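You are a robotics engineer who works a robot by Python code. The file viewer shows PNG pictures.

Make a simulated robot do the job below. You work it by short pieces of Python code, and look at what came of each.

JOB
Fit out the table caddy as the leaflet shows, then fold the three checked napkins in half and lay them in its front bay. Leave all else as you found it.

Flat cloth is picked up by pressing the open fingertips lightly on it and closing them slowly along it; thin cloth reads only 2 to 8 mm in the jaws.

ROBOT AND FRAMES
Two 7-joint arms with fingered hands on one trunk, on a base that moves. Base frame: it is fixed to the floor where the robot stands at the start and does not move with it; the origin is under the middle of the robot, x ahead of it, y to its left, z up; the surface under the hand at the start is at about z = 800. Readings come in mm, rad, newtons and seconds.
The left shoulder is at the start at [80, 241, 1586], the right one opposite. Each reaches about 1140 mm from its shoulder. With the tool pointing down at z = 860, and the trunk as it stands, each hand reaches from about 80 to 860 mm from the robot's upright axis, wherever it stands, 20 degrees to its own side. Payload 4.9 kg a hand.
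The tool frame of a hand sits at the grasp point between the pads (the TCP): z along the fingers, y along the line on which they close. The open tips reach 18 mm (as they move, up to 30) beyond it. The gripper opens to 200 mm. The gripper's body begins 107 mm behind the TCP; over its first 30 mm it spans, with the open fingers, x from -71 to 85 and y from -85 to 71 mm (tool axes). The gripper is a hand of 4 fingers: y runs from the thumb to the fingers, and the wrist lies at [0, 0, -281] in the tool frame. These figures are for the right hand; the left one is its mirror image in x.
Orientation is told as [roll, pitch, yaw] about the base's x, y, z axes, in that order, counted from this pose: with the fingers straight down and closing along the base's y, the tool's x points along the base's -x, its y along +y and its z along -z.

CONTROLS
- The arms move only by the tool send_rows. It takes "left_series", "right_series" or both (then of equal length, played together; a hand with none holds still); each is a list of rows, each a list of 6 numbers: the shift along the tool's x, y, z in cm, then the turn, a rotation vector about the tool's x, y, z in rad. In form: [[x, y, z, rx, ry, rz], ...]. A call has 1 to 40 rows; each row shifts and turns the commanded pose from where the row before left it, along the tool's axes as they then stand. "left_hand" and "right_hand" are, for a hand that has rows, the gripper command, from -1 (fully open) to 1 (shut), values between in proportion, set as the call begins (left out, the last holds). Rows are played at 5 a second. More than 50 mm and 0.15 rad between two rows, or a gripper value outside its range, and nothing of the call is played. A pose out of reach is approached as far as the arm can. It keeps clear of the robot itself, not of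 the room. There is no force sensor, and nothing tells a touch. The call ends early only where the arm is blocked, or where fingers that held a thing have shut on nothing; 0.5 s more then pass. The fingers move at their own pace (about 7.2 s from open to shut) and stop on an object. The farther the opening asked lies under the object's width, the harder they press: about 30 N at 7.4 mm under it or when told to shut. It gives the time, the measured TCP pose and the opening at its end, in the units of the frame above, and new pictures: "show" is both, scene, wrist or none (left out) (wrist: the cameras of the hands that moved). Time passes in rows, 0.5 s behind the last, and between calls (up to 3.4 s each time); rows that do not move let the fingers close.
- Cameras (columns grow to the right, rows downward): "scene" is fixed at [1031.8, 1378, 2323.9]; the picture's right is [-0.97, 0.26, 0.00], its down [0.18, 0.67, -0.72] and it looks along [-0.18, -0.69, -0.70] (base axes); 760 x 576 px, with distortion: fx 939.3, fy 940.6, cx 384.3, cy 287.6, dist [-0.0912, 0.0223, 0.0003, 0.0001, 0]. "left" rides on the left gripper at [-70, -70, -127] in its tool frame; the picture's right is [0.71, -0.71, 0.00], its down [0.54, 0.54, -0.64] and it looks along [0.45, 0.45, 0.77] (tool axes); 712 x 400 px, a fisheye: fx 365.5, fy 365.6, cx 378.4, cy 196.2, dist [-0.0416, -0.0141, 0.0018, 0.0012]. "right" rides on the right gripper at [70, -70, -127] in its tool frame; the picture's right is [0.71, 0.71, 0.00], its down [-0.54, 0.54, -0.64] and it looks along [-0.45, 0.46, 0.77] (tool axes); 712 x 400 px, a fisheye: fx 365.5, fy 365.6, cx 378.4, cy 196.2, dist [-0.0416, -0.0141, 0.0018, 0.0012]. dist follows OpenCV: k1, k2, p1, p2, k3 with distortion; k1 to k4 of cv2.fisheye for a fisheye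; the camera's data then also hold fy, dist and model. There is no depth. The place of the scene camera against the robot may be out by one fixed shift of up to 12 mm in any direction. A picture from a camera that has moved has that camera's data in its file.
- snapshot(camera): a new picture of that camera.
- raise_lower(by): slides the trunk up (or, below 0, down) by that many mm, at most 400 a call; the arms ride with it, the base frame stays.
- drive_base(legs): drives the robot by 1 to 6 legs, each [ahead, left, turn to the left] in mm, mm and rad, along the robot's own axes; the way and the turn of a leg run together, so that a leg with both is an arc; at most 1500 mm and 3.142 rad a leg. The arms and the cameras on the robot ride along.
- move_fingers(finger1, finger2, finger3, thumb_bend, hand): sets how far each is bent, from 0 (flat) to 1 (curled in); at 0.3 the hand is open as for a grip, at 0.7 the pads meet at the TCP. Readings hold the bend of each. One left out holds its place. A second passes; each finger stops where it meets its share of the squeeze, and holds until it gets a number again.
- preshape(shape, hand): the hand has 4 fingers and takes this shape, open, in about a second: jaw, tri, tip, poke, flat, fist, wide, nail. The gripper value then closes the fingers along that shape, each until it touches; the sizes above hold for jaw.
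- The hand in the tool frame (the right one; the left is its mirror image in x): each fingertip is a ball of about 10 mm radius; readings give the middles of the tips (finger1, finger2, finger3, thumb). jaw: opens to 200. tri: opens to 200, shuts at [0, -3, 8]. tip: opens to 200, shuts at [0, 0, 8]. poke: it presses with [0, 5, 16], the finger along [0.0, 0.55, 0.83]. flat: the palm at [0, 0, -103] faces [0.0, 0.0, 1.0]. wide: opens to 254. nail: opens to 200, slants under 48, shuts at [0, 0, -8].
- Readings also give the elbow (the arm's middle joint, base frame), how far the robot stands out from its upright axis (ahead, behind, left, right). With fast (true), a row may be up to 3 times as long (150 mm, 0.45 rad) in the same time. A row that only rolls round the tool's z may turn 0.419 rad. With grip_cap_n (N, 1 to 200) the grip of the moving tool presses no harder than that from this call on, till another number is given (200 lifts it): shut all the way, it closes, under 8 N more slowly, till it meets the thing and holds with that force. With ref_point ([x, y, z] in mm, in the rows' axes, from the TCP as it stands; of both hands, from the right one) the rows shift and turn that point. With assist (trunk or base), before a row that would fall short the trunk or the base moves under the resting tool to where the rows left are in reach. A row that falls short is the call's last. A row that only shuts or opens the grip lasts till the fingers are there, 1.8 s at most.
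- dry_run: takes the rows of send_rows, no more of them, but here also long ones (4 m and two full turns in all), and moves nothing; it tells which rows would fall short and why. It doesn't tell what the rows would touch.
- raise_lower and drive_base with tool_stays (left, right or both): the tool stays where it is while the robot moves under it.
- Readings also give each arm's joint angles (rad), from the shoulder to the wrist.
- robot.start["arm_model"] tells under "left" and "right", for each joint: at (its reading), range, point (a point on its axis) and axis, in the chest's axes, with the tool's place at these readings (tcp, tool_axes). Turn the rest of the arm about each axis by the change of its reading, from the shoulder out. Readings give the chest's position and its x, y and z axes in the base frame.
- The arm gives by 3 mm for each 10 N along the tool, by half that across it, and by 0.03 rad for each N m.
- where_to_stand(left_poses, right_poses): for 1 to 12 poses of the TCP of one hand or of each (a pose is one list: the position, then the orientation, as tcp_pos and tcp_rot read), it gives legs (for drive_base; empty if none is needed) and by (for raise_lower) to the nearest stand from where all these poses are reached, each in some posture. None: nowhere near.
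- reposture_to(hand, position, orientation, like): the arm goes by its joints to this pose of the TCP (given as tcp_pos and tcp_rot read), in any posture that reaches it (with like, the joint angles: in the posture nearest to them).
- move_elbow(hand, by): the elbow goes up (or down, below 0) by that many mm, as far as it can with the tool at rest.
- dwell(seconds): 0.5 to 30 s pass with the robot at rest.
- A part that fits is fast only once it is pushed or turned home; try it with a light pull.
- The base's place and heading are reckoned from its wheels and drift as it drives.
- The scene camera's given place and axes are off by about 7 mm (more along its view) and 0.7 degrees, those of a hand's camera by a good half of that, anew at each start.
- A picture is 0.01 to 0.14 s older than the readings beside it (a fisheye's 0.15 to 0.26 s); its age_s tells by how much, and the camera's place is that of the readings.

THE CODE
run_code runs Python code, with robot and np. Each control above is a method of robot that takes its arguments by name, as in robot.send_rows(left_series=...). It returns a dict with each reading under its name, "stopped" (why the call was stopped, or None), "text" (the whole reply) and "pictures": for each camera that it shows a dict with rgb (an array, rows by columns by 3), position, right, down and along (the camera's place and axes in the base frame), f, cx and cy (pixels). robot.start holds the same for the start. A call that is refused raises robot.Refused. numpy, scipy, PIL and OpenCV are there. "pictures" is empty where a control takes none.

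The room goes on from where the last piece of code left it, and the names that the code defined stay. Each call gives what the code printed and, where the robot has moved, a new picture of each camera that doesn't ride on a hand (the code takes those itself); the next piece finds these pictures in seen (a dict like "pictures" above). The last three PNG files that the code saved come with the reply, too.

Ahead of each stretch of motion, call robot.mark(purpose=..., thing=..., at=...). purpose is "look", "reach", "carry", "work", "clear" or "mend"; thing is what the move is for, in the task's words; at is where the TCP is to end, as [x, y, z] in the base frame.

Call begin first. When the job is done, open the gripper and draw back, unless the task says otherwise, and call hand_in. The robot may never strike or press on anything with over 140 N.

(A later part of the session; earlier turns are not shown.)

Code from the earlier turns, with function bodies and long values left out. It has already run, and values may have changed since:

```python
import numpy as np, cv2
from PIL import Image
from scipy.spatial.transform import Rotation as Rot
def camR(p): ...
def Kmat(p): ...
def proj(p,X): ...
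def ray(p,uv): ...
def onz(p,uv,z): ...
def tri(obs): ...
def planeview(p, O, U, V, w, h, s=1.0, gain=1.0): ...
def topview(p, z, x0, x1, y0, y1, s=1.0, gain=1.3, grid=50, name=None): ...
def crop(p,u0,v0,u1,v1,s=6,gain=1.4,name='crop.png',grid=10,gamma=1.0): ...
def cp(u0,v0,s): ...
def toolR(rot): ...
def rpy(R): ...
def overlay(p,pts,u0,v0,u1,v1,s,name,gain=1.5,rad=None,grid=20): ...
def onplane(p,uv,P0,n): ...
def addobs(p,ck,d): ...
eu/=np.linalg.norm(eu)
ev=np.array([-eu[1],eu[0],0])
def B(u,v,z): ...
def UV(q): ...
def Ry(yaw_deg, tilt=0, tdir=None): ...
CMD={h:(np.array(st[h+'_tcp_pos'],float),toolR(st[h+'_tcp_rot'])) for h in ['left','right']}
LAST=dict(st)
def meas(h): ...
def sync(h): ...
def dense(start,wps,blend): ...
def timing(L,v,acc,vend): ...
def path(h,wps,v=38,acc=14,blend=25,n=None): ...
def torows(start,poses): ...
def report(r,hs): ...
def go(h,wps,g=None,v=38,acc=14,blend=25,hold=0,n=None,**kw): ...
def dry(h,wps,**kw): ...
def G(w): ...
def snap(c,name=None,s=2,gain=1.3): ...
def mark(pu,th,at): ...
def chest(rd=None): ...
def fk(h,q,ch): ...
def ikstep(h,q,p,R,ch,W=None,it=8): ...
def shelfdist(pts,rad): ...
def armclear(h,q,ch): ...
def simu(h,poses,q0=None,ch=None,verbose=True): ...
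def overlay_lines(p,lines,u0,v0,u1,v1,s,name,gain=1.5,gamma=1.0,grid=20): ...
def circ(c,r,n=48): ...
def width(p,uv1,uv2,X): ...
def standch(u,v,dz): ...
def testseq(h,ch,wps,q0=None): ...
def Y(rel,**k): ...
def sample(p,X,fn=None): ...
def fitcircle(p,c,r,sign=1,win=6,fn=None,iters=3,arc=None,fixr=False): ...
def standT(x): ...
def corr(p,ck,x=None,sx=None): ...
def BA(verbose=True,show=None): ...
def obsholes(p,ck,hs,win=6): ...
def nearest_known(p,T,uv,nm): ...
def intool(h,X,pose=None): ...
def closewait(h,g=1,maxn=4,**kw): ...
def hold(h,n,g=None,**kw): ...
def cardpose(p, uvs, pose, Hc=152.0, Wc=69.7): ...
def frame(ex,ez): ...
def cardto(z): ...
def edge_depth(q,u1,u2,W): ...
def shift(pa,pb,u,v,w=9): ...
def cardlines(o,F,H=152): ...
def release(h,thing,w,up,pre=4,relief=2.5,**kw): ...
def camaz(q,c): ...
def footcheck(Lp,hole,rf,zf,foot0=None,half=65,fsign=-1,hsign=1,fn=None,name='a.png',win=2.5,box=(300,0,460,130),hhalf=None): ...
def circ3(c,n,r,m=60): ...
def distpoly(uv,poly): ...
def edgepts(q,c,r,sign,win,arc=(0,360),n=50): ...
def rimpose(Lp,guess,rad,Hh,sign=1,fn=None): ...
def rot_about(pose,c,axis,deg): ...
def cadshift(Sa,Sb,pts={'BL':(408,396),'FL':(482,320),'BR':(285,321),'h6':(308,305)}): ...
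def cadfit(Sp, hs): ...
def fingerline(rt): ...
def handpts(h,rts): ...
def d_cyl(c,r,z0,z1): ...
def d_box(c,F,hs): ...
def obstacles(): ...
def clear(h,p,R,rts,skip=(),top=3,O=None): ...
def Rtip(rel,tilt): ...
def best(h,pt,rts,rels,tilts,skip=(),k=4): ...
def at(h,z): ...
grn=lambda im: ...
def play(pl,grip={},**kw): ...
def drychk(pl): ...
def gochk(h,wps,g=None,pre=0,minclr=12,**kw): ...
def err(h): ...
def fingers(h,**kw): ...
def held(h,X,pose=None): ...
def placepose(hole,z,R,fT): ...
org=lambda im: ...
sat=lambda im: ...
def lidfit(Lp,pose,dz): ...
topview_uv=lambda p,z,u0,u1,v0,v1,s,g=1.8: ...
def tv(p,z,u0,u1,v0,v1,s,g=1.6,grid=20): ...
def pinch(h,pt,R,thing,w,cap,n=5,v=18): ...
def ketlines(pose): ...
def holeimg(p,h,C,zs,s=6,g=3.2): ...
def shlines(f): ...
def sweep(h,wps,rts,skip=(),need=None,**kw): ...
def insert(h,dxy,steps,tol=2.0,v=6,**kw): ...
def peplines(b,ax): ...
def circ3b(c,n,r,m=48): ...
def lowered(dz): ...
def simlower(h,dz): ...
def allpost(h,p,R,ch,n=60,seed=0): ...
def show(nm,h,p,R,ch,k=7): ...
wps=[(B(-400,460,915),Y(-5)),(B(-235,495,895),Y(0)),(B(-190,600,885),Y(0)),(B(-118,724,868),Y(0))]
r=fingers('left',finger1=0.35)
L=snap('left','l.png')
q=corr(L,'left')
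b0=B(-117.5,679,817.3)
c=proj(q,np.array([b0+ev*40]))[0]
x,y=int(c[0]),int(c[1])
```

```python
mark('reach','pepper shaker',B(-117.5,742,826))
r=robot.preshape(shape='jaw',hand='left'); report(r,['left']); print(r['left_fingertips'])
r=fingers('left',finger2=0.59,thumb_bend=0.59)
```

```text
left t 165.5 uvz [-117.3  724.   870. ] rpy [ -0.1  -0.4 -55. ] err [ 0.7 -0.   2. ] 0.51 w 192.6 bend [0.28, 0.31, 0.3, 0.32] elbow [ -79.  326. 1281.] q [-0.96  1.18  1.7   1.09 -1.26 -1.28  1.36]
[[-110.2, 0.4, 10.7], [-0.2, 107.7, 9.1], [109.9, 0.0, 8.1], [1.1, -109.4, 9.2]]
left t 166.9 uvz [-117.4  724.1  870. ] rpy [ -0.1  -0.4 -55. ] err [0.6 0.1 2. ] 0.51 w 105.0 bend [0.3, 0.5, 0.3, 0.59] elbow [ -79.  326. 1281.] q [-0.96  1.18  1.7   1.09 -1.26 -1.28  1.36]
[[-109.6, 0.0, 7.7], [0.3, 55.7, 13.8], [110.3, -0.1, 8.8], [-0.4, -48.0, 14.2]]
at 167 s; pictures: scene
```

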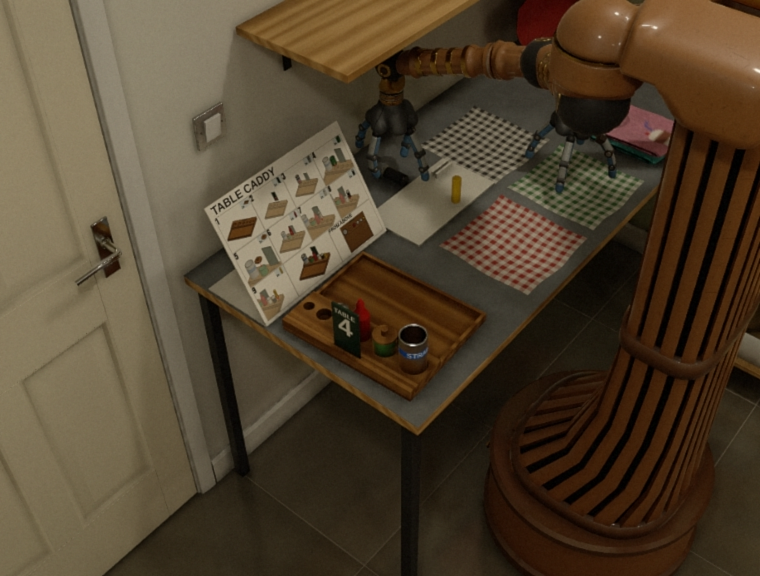

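```python
Rp=Y(0,tilt=0)
Rp=Rot.from_rotvec(-eu*np.radians(1.5)).as_matrix()@Y(0); print('tool z in uvz',UV(Rp[:,2]).round(3))
pt=B(-117.5,742.5,817.8)
tg=pt-Rp[:,2]*8-err('left')+[0,0,2]
mark('reach','pepper shaker',tg)
r=gochk('left',[(tg+[0,0,22],Rp),(tg,Rp)],v=18,blend=10); print(r['left_fingertips'])
p,R=meas('left'); print(UV(np.array(r['left_fingertips'])@R.T+p).round(1))
```

```text
tool z in uvz [ 0.    -0.026 -1.   ]
sim rows 5 clr 39 err 0.0
left t 168.4 uvz [-117.1  743.3  827.8] rpy [ -0.1   1.3 -54.6] err [1.  0.7 2. ] 0.24 w 100.8 bend [0.3, 0.59, 0.3, 0.59] elbow [-125.  360. 1264.] q [-0.83  1.13  1.66  0.84 -1.28 -1.24  1.48]
[[-109.6, 0.0, 7.7], [0.2, 36.9, 7.7], [110.3, -0.1, 8.8], [-0.2, -37.4, 8.5]]
[[-117.3  852.7  817.6]
 [-154.   742.9  820. ]
 [-116.8  632.9  821.5]
 [ -79.7  743.4  819.4]]
at 168 s; pictures: scene
```

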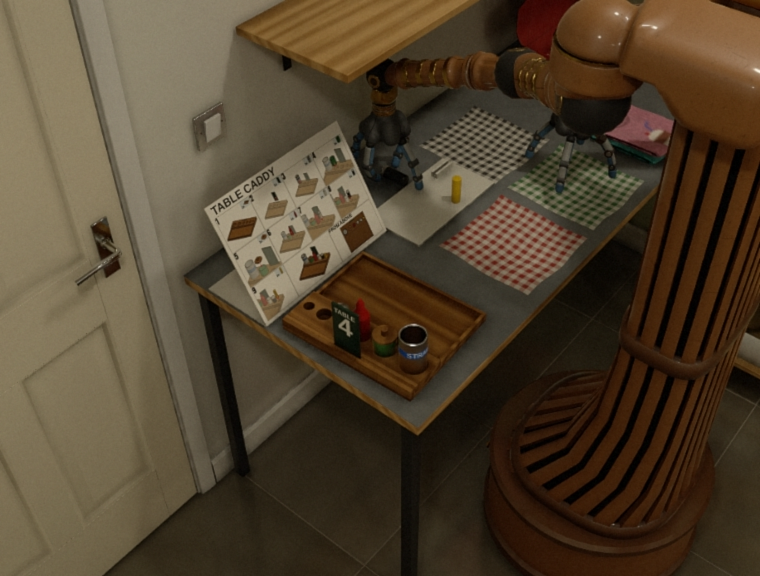

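```python
tg=CMD['left'][0]+B(-0.6,-0.4,-2.2)
mark('reach','pepper shaker',tg)
r=play({'left':[(tg,Rp)]},grip_cap_n=3)
r=fingers('left',finger2=0.72,thumb_bend=0.72)
p,R=meas('left'); print(UV(np.array(r['left_fingertips'])@R.T+p).round(1))
L=snap('left','l.png')
```

```text
left t 169.0 uvz [-117.7  743.   825.9] rpy [ -0.1   1.3 -54.6] err [1.  0.8 2.3] 0.24 w 100.8 bend [0.3, 0.59, 0.3, 0.59] elbow [-125.  359. 1263.] q [-0.83  1.13  1.66  0.84 -1.28 -1.24  1.48]
left t 170.3 uvz [-117.6  743.1  826. ] rpy [ -0.1   1.3 -54.7] err [1.  0.8 2.4] 0.22 w 98.8 bend [0.3, 0.6, 0.3, 0.61] elbow [-125.  359. 1263.] q [-0.83  1.13  1.66  0.84 -1.28 -1.24  1.48]
[[-109.6, 0.0, 7.7], [-0.2, 34.8, 8.0], [110.3, -0.1, 8.8], [0.2, -30.8, 8.0]]
[[-117.6  852.5  815.8]
 [-152.4  743.1  817.9]
 [-117.5  632.6  819.7]
 [ -86.8  742.7  818.1]]
at 170 s; pictures: scene, l.png
```

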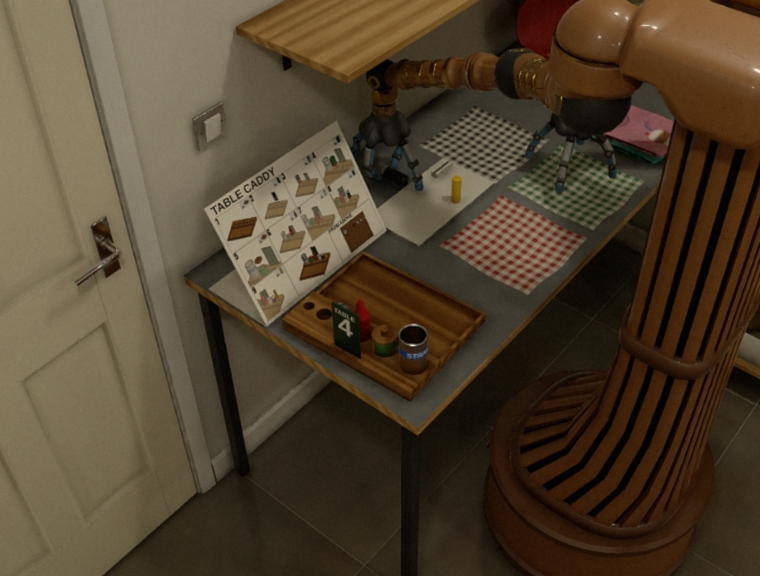

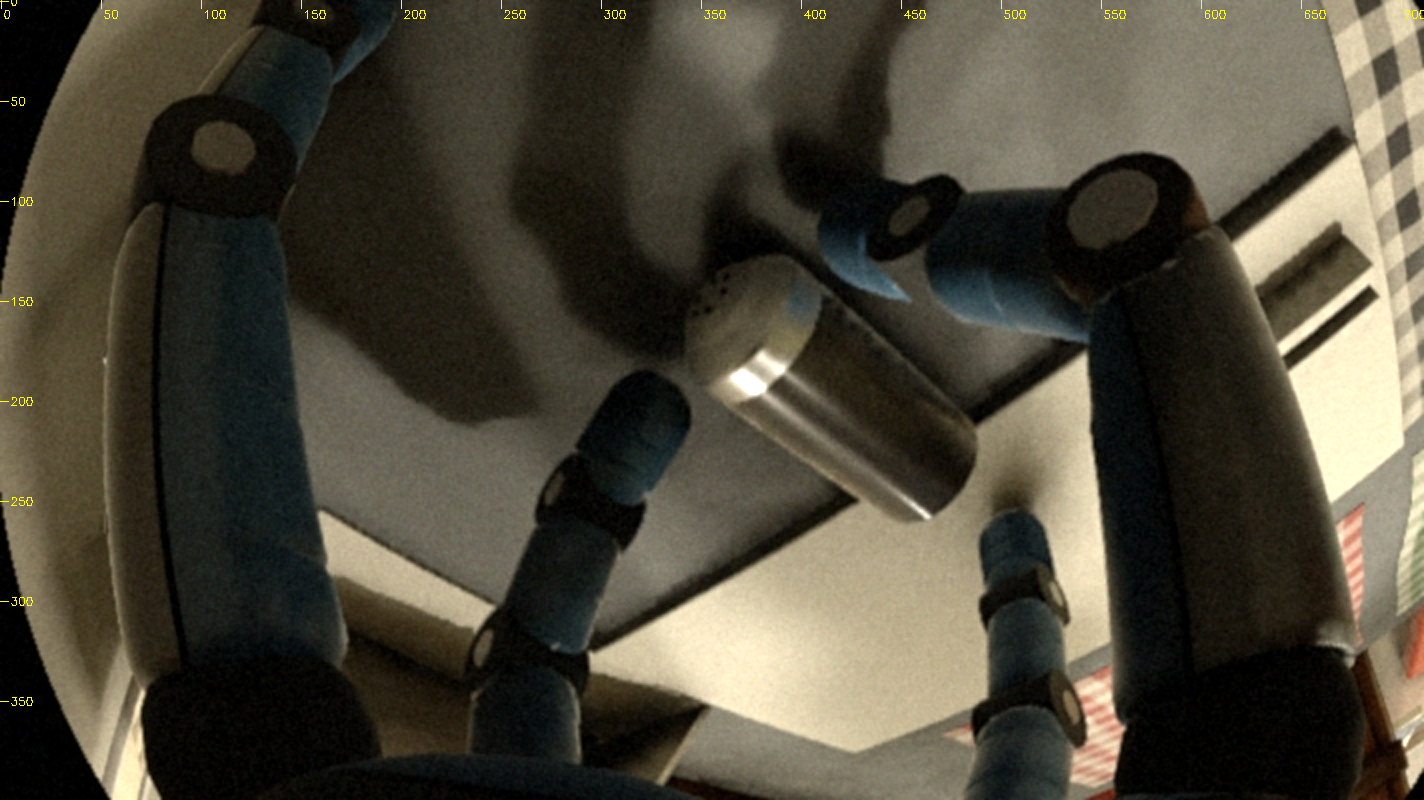

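```python
r=robot.dwell(seconds=1.0); report(r,['left']); print(r['left_fingertips'])
```

```text
left t 171.3 uvz [-117.6  743.   826. ] rpy [ -0.1   1.3 -54.7] err [1.1 0.8 2.4] 0.22 w 97.4 bend [0.3, 0.61, 0.3, 0.64] elbow [-125.  359. 1263.] q [-0.83  1.13  1.66  0.84 -1.28 -1.24  1.48]
[[-109.6, 0.0, 7.7], [-0.3, 32.0, 7.8], [110.3, -0.1, 8.8], [0.0, -25.5, 8.2]]
at 172 s; pictures: scene
```

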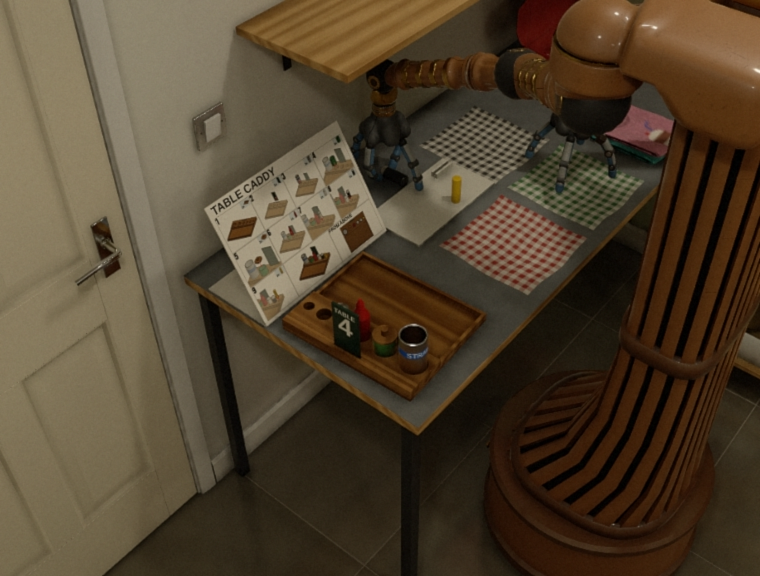

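```python
r=robot.dwell(seconds=1.2); report(r,['left']); print(r['left_fingertips'])
L=snap('left','l.png')
```

```text
left t 173.0 uvz [-117.7  743.   826.4] rpy [ -0.1   1.3 -54.7] err [1.  0.8 2.8] 0.22 w 96.2 bend [0.3, 0.61, 0.3, 0.67] elbow [-125.  360. 1263.] q [-0.83  1.13  1.66  0.84 -1.28 -1.24  1.48]
[[-109.6, 0.0, 7.7], [-0.1, 30.6, 9.2], [110.3, -0.1, 8.8], [0.4, -17.8, 8.6]]
at 173 s; pictures: scene, l.png
```

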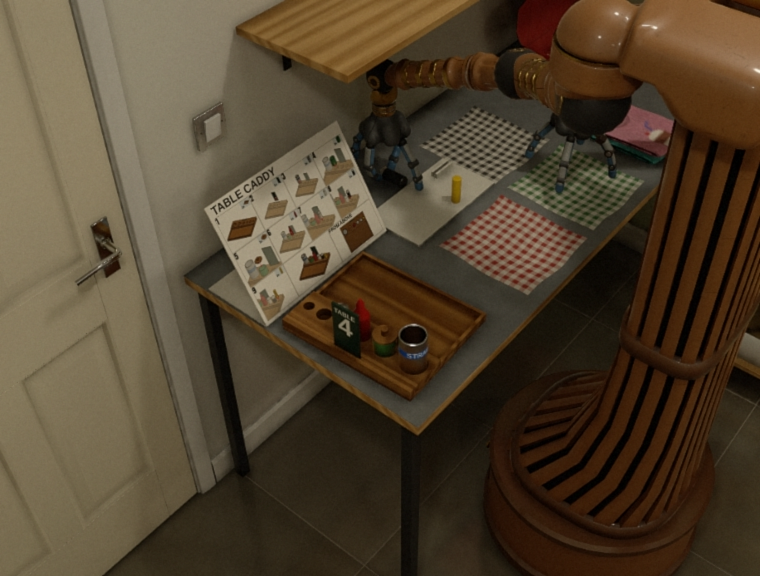

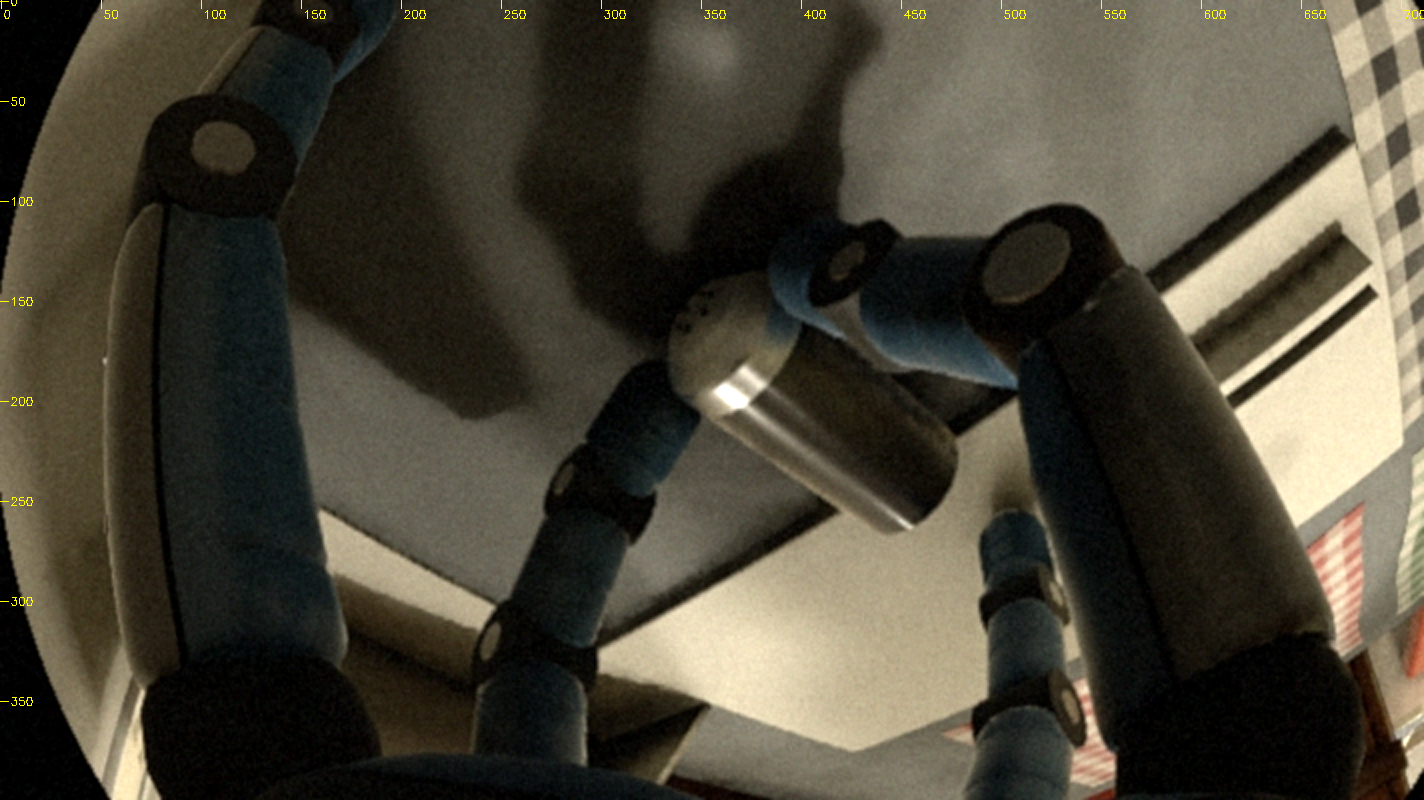

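```python
p0=CMD['left'][0]
wps=[(p0+B(0,-3,25),Rp),(p0+B(0,-14,50),Rp)]
mark('work','pepper shaker',wps[-1][0])
r=gochk('left',wps,v=10,blend=10); print(r['left_fingertips'])
L=snap('left','l.png')
```

```text
sim rows 6 clr 32 err 0.0
left t 174.6 uvz [-117.7  728.7  875.8] rpy [ -0.2   1.3 -54.7] err [1.  0.4 2.2] 0.29 w 96.2 bend [0.3, 0.61, 0.3, 0.67] elbow [ -87.  337. 1285.] q [-0.93  1.19  1.68  1.05 -1.28 -1.31  1.38]
[[-109.6, 0.0, 7.7], [-0.1, 30.6, 9.2], [110.3, -0.1, 8.8], [0.4, -17.8, 8.6]]
at 175 s; pictures: scene, l.png
```

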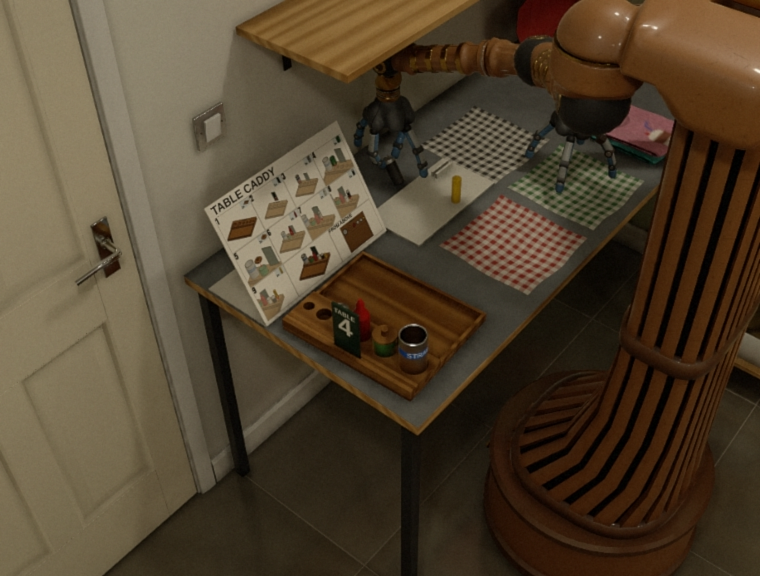

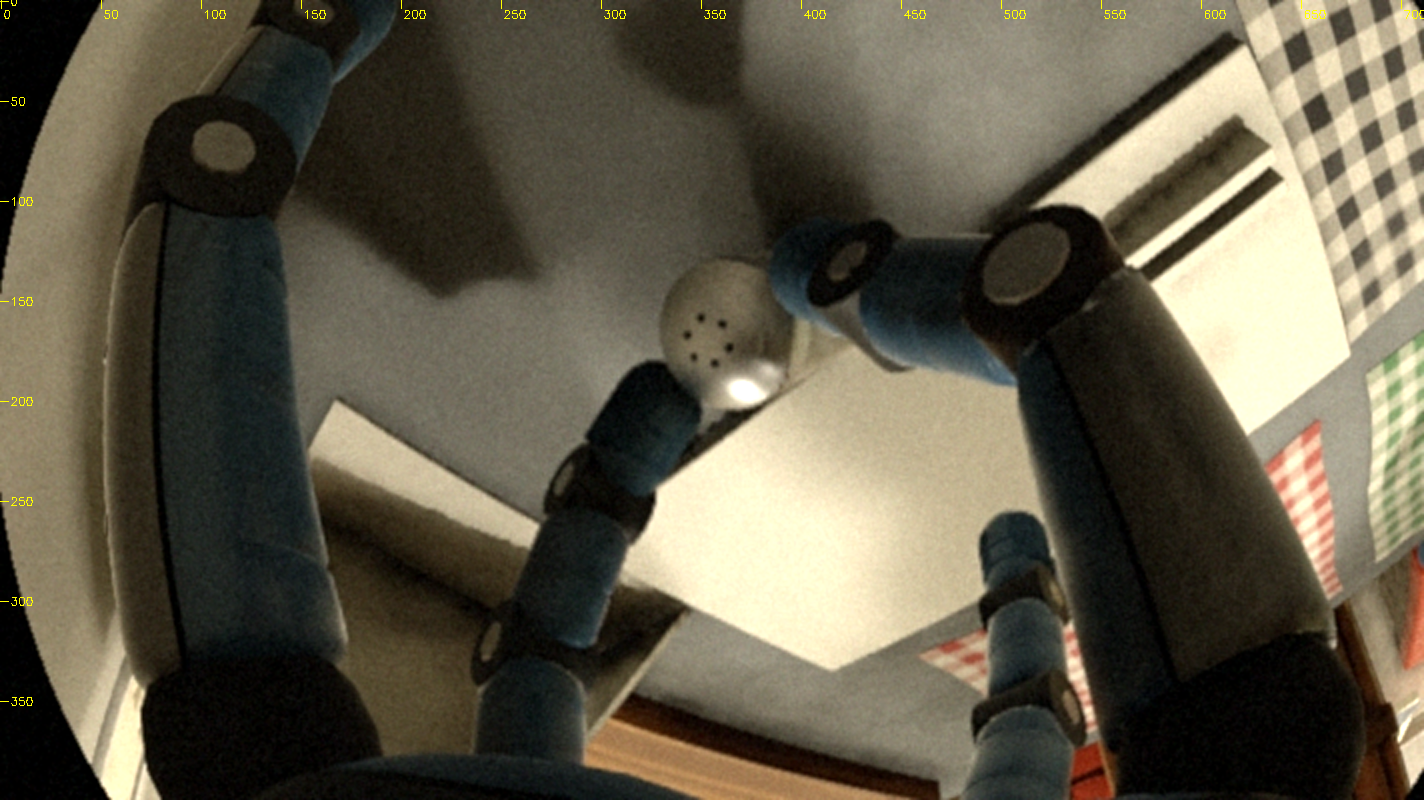

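```python
L=snap('left'); S=snap('scene'); q=corr(L,'left'); qs=corr(S,'scene')
def tipsB(h='left'):
    p,R=meas(h); return np.array(LAST[h+'_fingertips'])@R.T+p
T=tipsB(); pc=(T[1]+T[3])/2; print(UV(pc).round(1))
def pepov(th,s=63,ph=0,dp=(0,0,0),box=(310,100,440,230),name='a.png'):
    ax=B(np.sin(np.radians(ph)),np.sin(np.radians(th)),np.cos(np.radians(th))); ax/=np.linalg.norm(ax); b=pc+B(*dp)-ax*s
    Ls=[circ3b(b+ax*s_,ax,r_) for s_,r_ in [(0,16.5),(60.5,16.8),(68,16.8),(76.5,4.5)]]
    a=overlay_lines(q,Ls,*box,7,None,1.9,0.85,10); c=proj(qs,np.array([pc]))[0].astype(int)
    b_=overlay_lines(qs,Ls,c[0]-30,c[1]-25,c[0]+35,c[1]+40,14,None,2.2,0.8,10)
    Image.fromarray(np.hstack([a,b_])).save(name); print('foot',UV(b).round(1)); return b,ax
pepov(28);
```

```text
[-124.1  728.3  866.9]
foot [-124.1  698.7  811.3]
at 175 s; pictures: a.png
```

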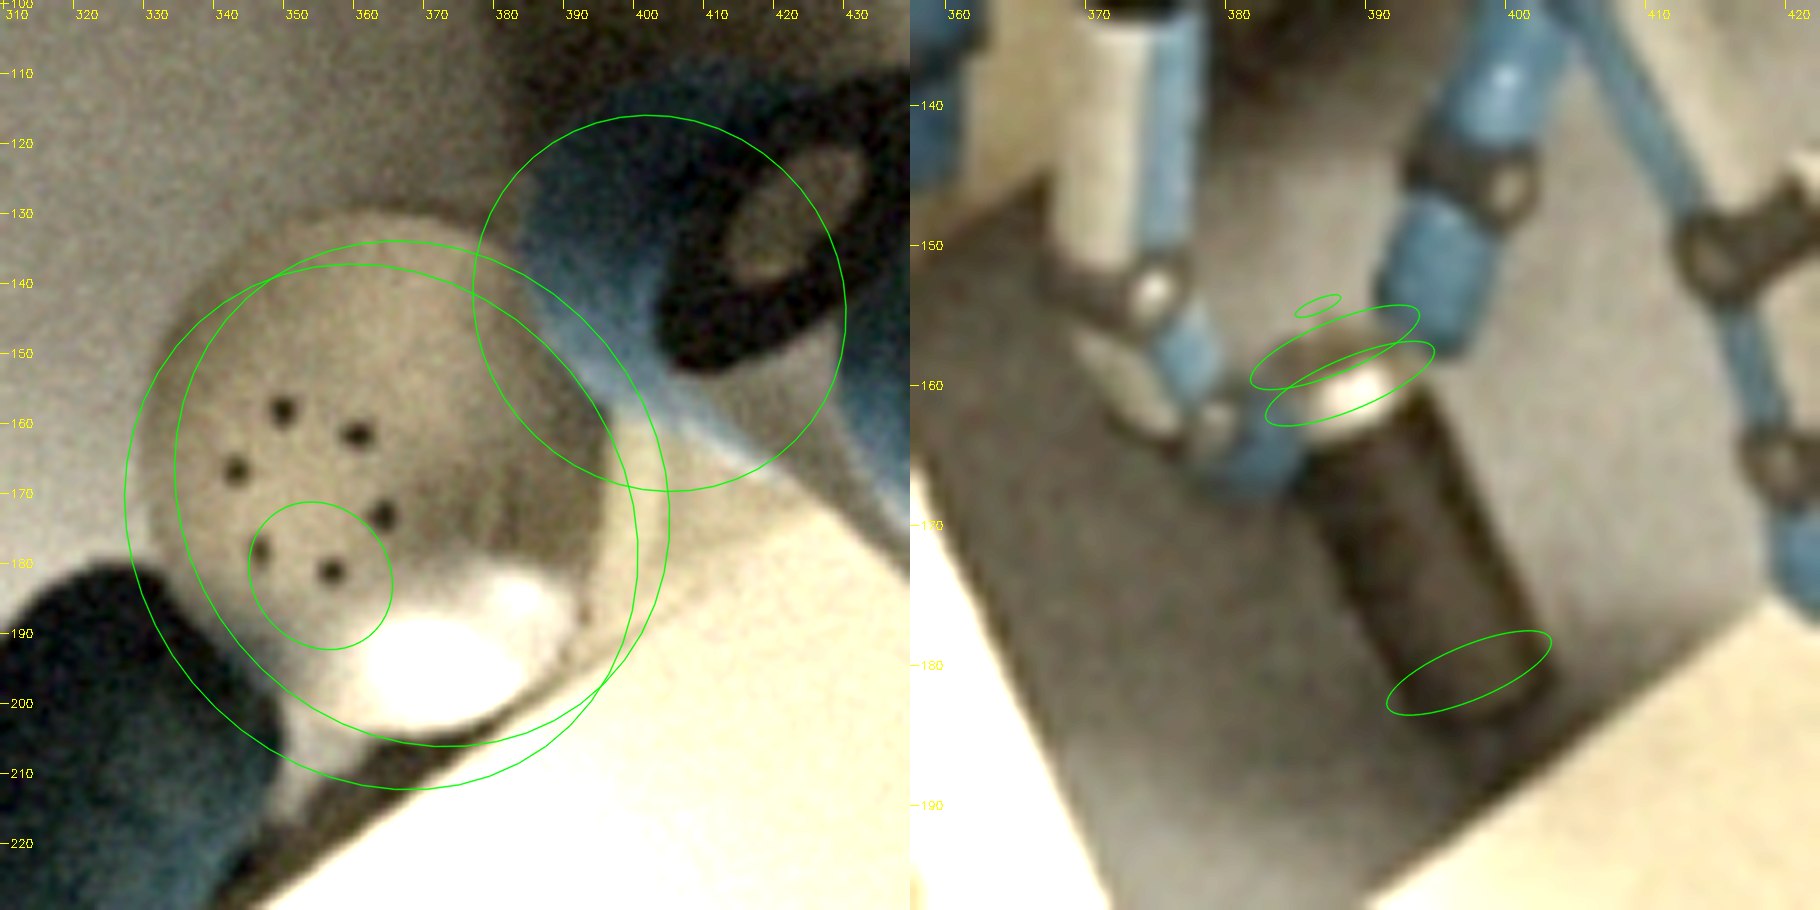

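```python
b,ax=pepov(29,s=68,dp=(0.5,0.5,0))
for rt in (24.5,31):
    print('rt',rt); best('left',at('h5',808.5+63),[rt]*4,range(-60,61,5),[-6,-3,0,3,6],skip=('must',),k=3)
for rel in (-45,-40,-35,-30,30,35,40,45,50,55):
    R=Y(rel); print(rel,clear('left',at('h5',808.5+63+8),R,[31]*4,('must',),3))
```

```text
foot [-123.6  695.8  807.4]
rt 24.5
(50, 6, [(6.6, 'salt', 'f2'), (12.6, 'saltdome', 'f2'), (17.1, 'card', 'f2')])
(-40, 6, [(6.3, 'salt', 'f3'), (11.7, 'saltdome', 'f3'), (18.9, 'card', 'f3')])
(-45, 6, [(6.2, 'salt', 'th'), (12.2, 'saltdome', 'th'), (21.8, 'card', 'f3')])
rt 31
(50, 6, [(6.8, 'salt', 'f2'), (12.8, 'saltdome', 'f2'), (14.5, 'card', 'f2')])
(-40, 6, [(6.5, 'salt', 'f3'), (11.8, 'saltdome', 'f3'), (15.8, 'card', 'f3')])
(-45, 6, [(6.4, 'salt', 'th'), (12.4, 'saltdome', 'th'), (19.2, 'card', 'f3')])
-45 [(5.5, 'salt', 'th'), (11.5, 'saltdome', 'th'), (15.0, 'card', 'f3')]
-40 [(5.9, 'salt', 'f3'), (10.7, 'card', 'f3'), (11.9, 'saltdome', 'f3')]
-35 [(2.3, 'salt', 'f3'), (7.8, 'card', 'f3'), (8.3, 'saltdome', 'f3')]
-30 [(-1.3, 'salt', 'f3'), (4.7, 'saltdome', 'f3'), (7.1, 'card', 'f3')]
30 [(-5.3, 'salt', 'f3'), (0.4, 'saltdome', 'f3'), (28.0, 'ket', 'f3')]
35 [(-1.7, 'salt', 'f3'), (4.3, 'saltdome', 'f3'), (25.1, 'card', 'f2')]
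40 [(1.9, 'salt', 'f3'), (7.9, 'saltdome', 'f3'), (19.8, 'card', 'f2')]
45 [(5.5, 'salt', 'f3'), (11.5, 'saltdome', 'f3'), (15.0, 'card', 'f2')]
50 [(5.9, 'salt', 'f2'), (10.7, 'card', 'f2'), (11.9, 'saltdome', 'f2')]
55 [(2.3, 'salt', 'f2'), (7.8, 'card', 'f2'), (8.3, 'saltdome', 'f2')]
at 175 s; pictures: a.png
```

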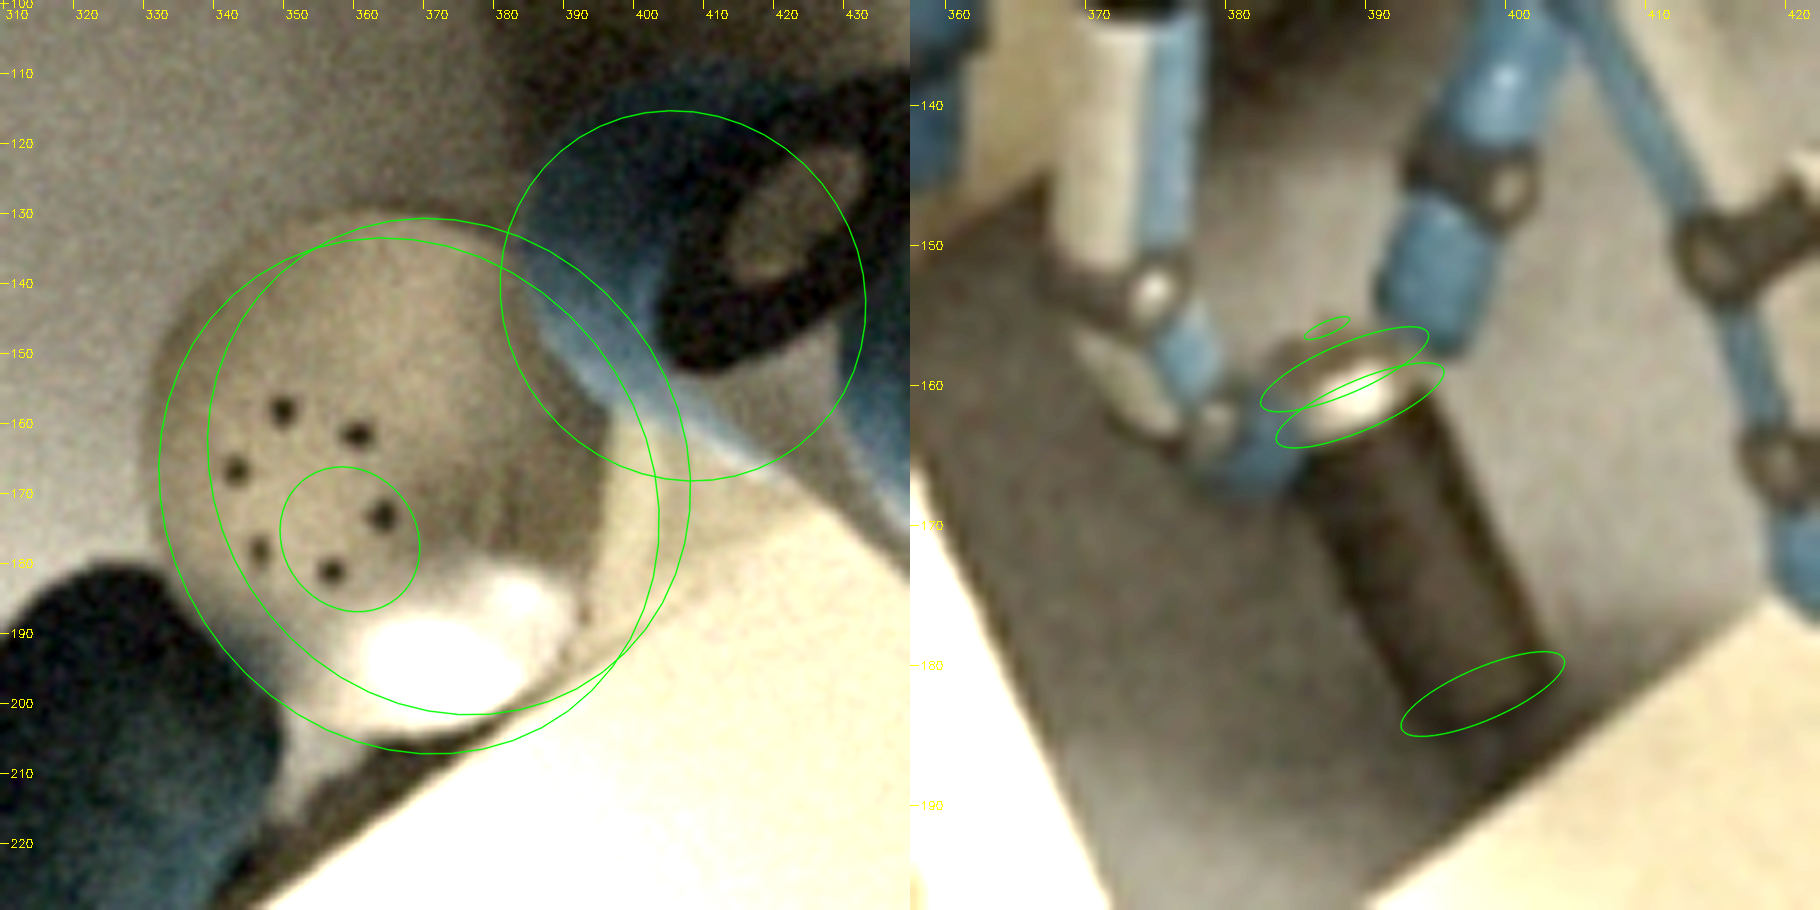

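```python
p0=CMD['left'][0]; R0=Y(0)
wps=[(p0+B(0,-16,0.5),Rp),(p0+B(0,-33.5,-2.5),R0)]
mark('work','pepper shaker',wps[-1][0])
r=gochk('left',wps,v=8,blend=8); print(r['left_fingertips'])
```

```text
sim rows 5 clr 34 err 0.0
left t 176.0 uvz [-118.1  694.7  874.4] rpy [ -0.1  -0.1 -54.7] err [ 0.6 -0.   3.3] 0.16 w 96.0 bend [0.3, 0.61, 0.3, 0.68] elbow [ -59.  300. 1280.] q [-1.04  1.18  1.73  1.22 -1.24 -1.3   1.31]
[[-109.6, 0.0, 7.7], [-0.5, 32.4, 9.0], [110.3, -0.1, 8.8], [-0.4, -18.0, 9.9]]
at 176 s; pictures: scene
```

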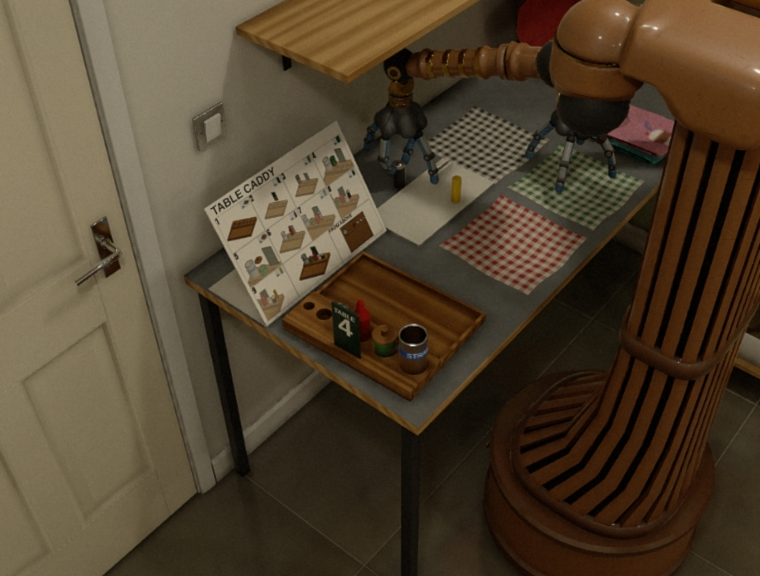

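```python
L=snap('left','l.png'); S=snap('scene'); q=corr(L,'left'); qs=corr(S,'scene')
T=tipsB(); pc=(T[1]+T[3])/2; print(UV(pc).round(1))
b,ax=pepov(0,s=pc[2]-800.3,dp=(0,3,0),box=(310,80,440,210))
```

```text
[-125.2  695.2  864.9]
foot [-125.2  698.2  800.3]
at 176 s; pictures: l.png, a.png
```

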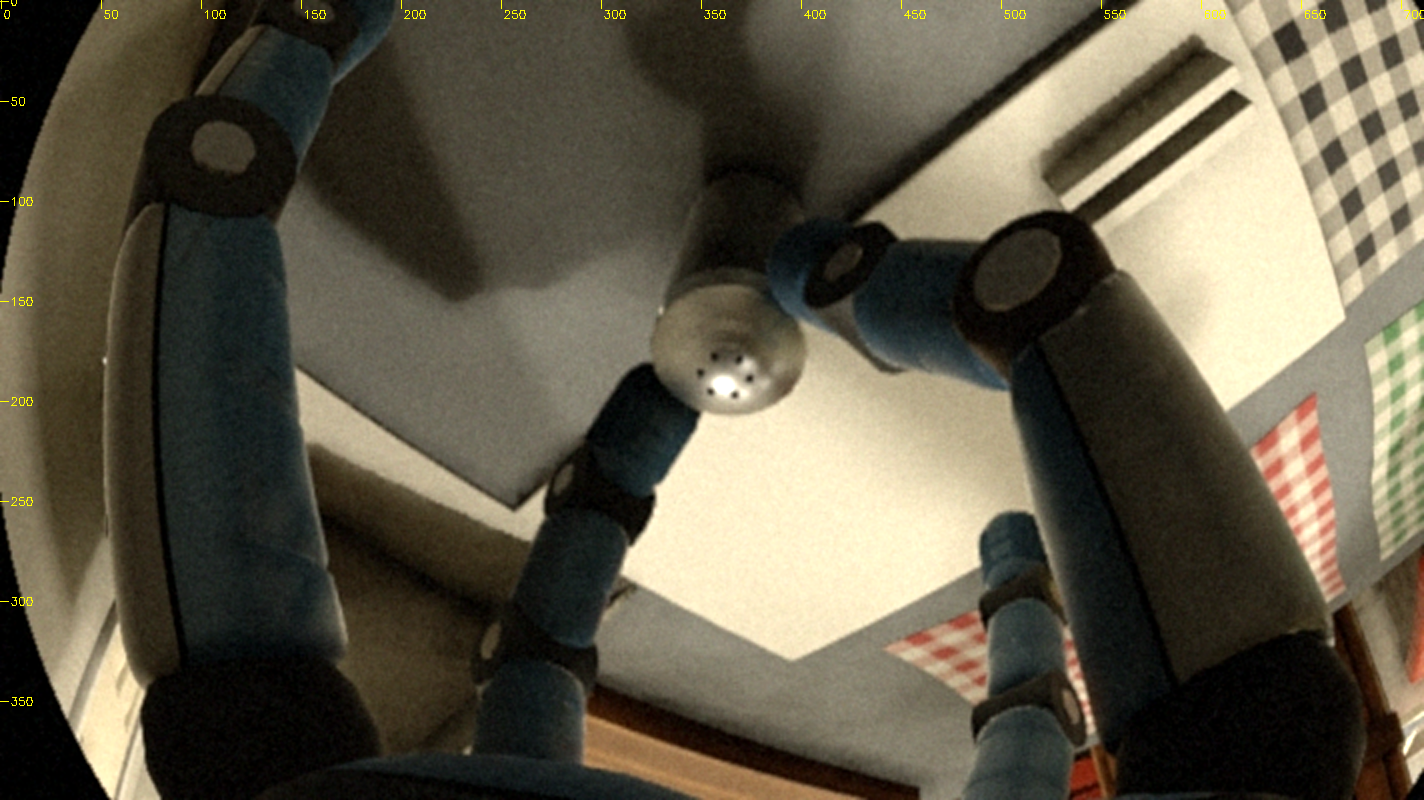

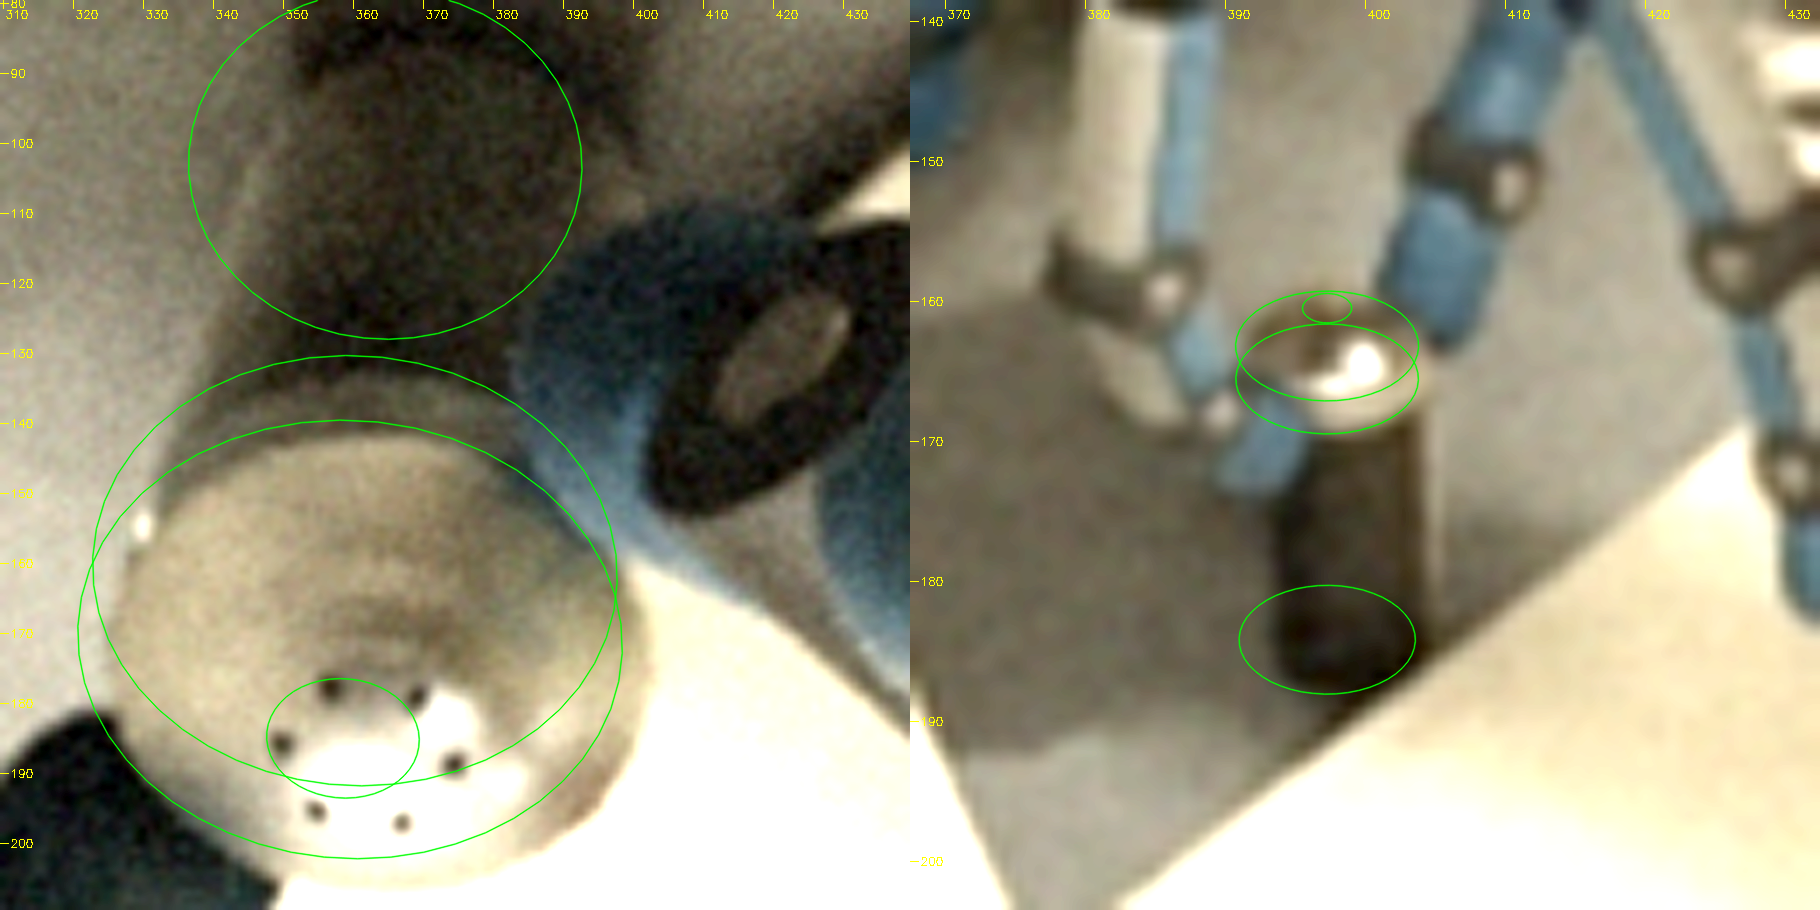

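```python
p0=CMD['left'][0]; e=err('left')*[1,1,0]+[0,0,2.2]
p1=p0+B(0,-3,0.5); tg=B(-125.2,692.3,871.8)-e
mark('reach','pepper shaker',tg)
r=play({'left':[(p1,R0)]*6+[((p1+tg)/2,R0),(tg,R0)]+[(tg,R0)]*6},{'left':G(52)},grip_cap_n=28); print(r['left_fingertips'])
```

```text
left t 179.2 uvz [-125.1  692.   872.6] rpy [ -0.2  -0.1 -54.7] err [ 0.7 -0.3  3. ] 0.21 w 36.6 bend [0.57, 0.61, 0.57, 0.68] elbow [ -59.  298. 1278.] q [-1.05  1.18  1.73  1.24 -1.23 -1.3   1.29]
[[-43.6, 0.2, 7.8], [0.2, 32.4, 9.6], [42.9, -0.4, 7.8], [-0.2, -16.2, 8.7]]
at 179 s; pictures: scene
```

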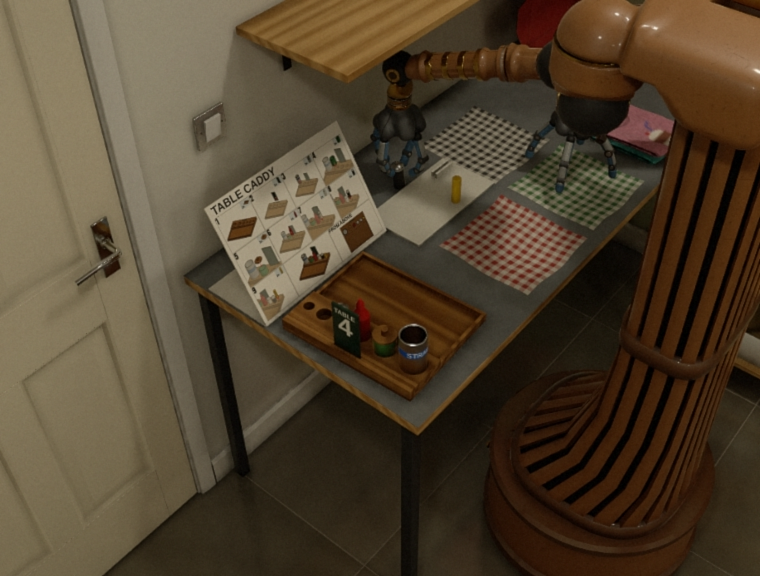

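```python
L=snap('left','l.png'); S=snap('scene'); q=corr(L,'left'); qs=corr(S,'scene')
T=tipsB(); pc=T.mean(0); print(UV(pc).round(1),LAST['left_fingertips'])
b,ax=pepov(0,s=pc[2]-800.3,dp=(0,0,0),box=(310,80,440,210))
```

```text
[-129.1  692.2  864.1] [[-43.6, 0.2, 7.8], [0.2, 32.4, 9.6], [42.9, -0.4, 7.8], [-0.2, -16.2, 8.7]]
foot [-129.1  692.2  800.3]
at 179 s; pictures: l.png, a.png
```

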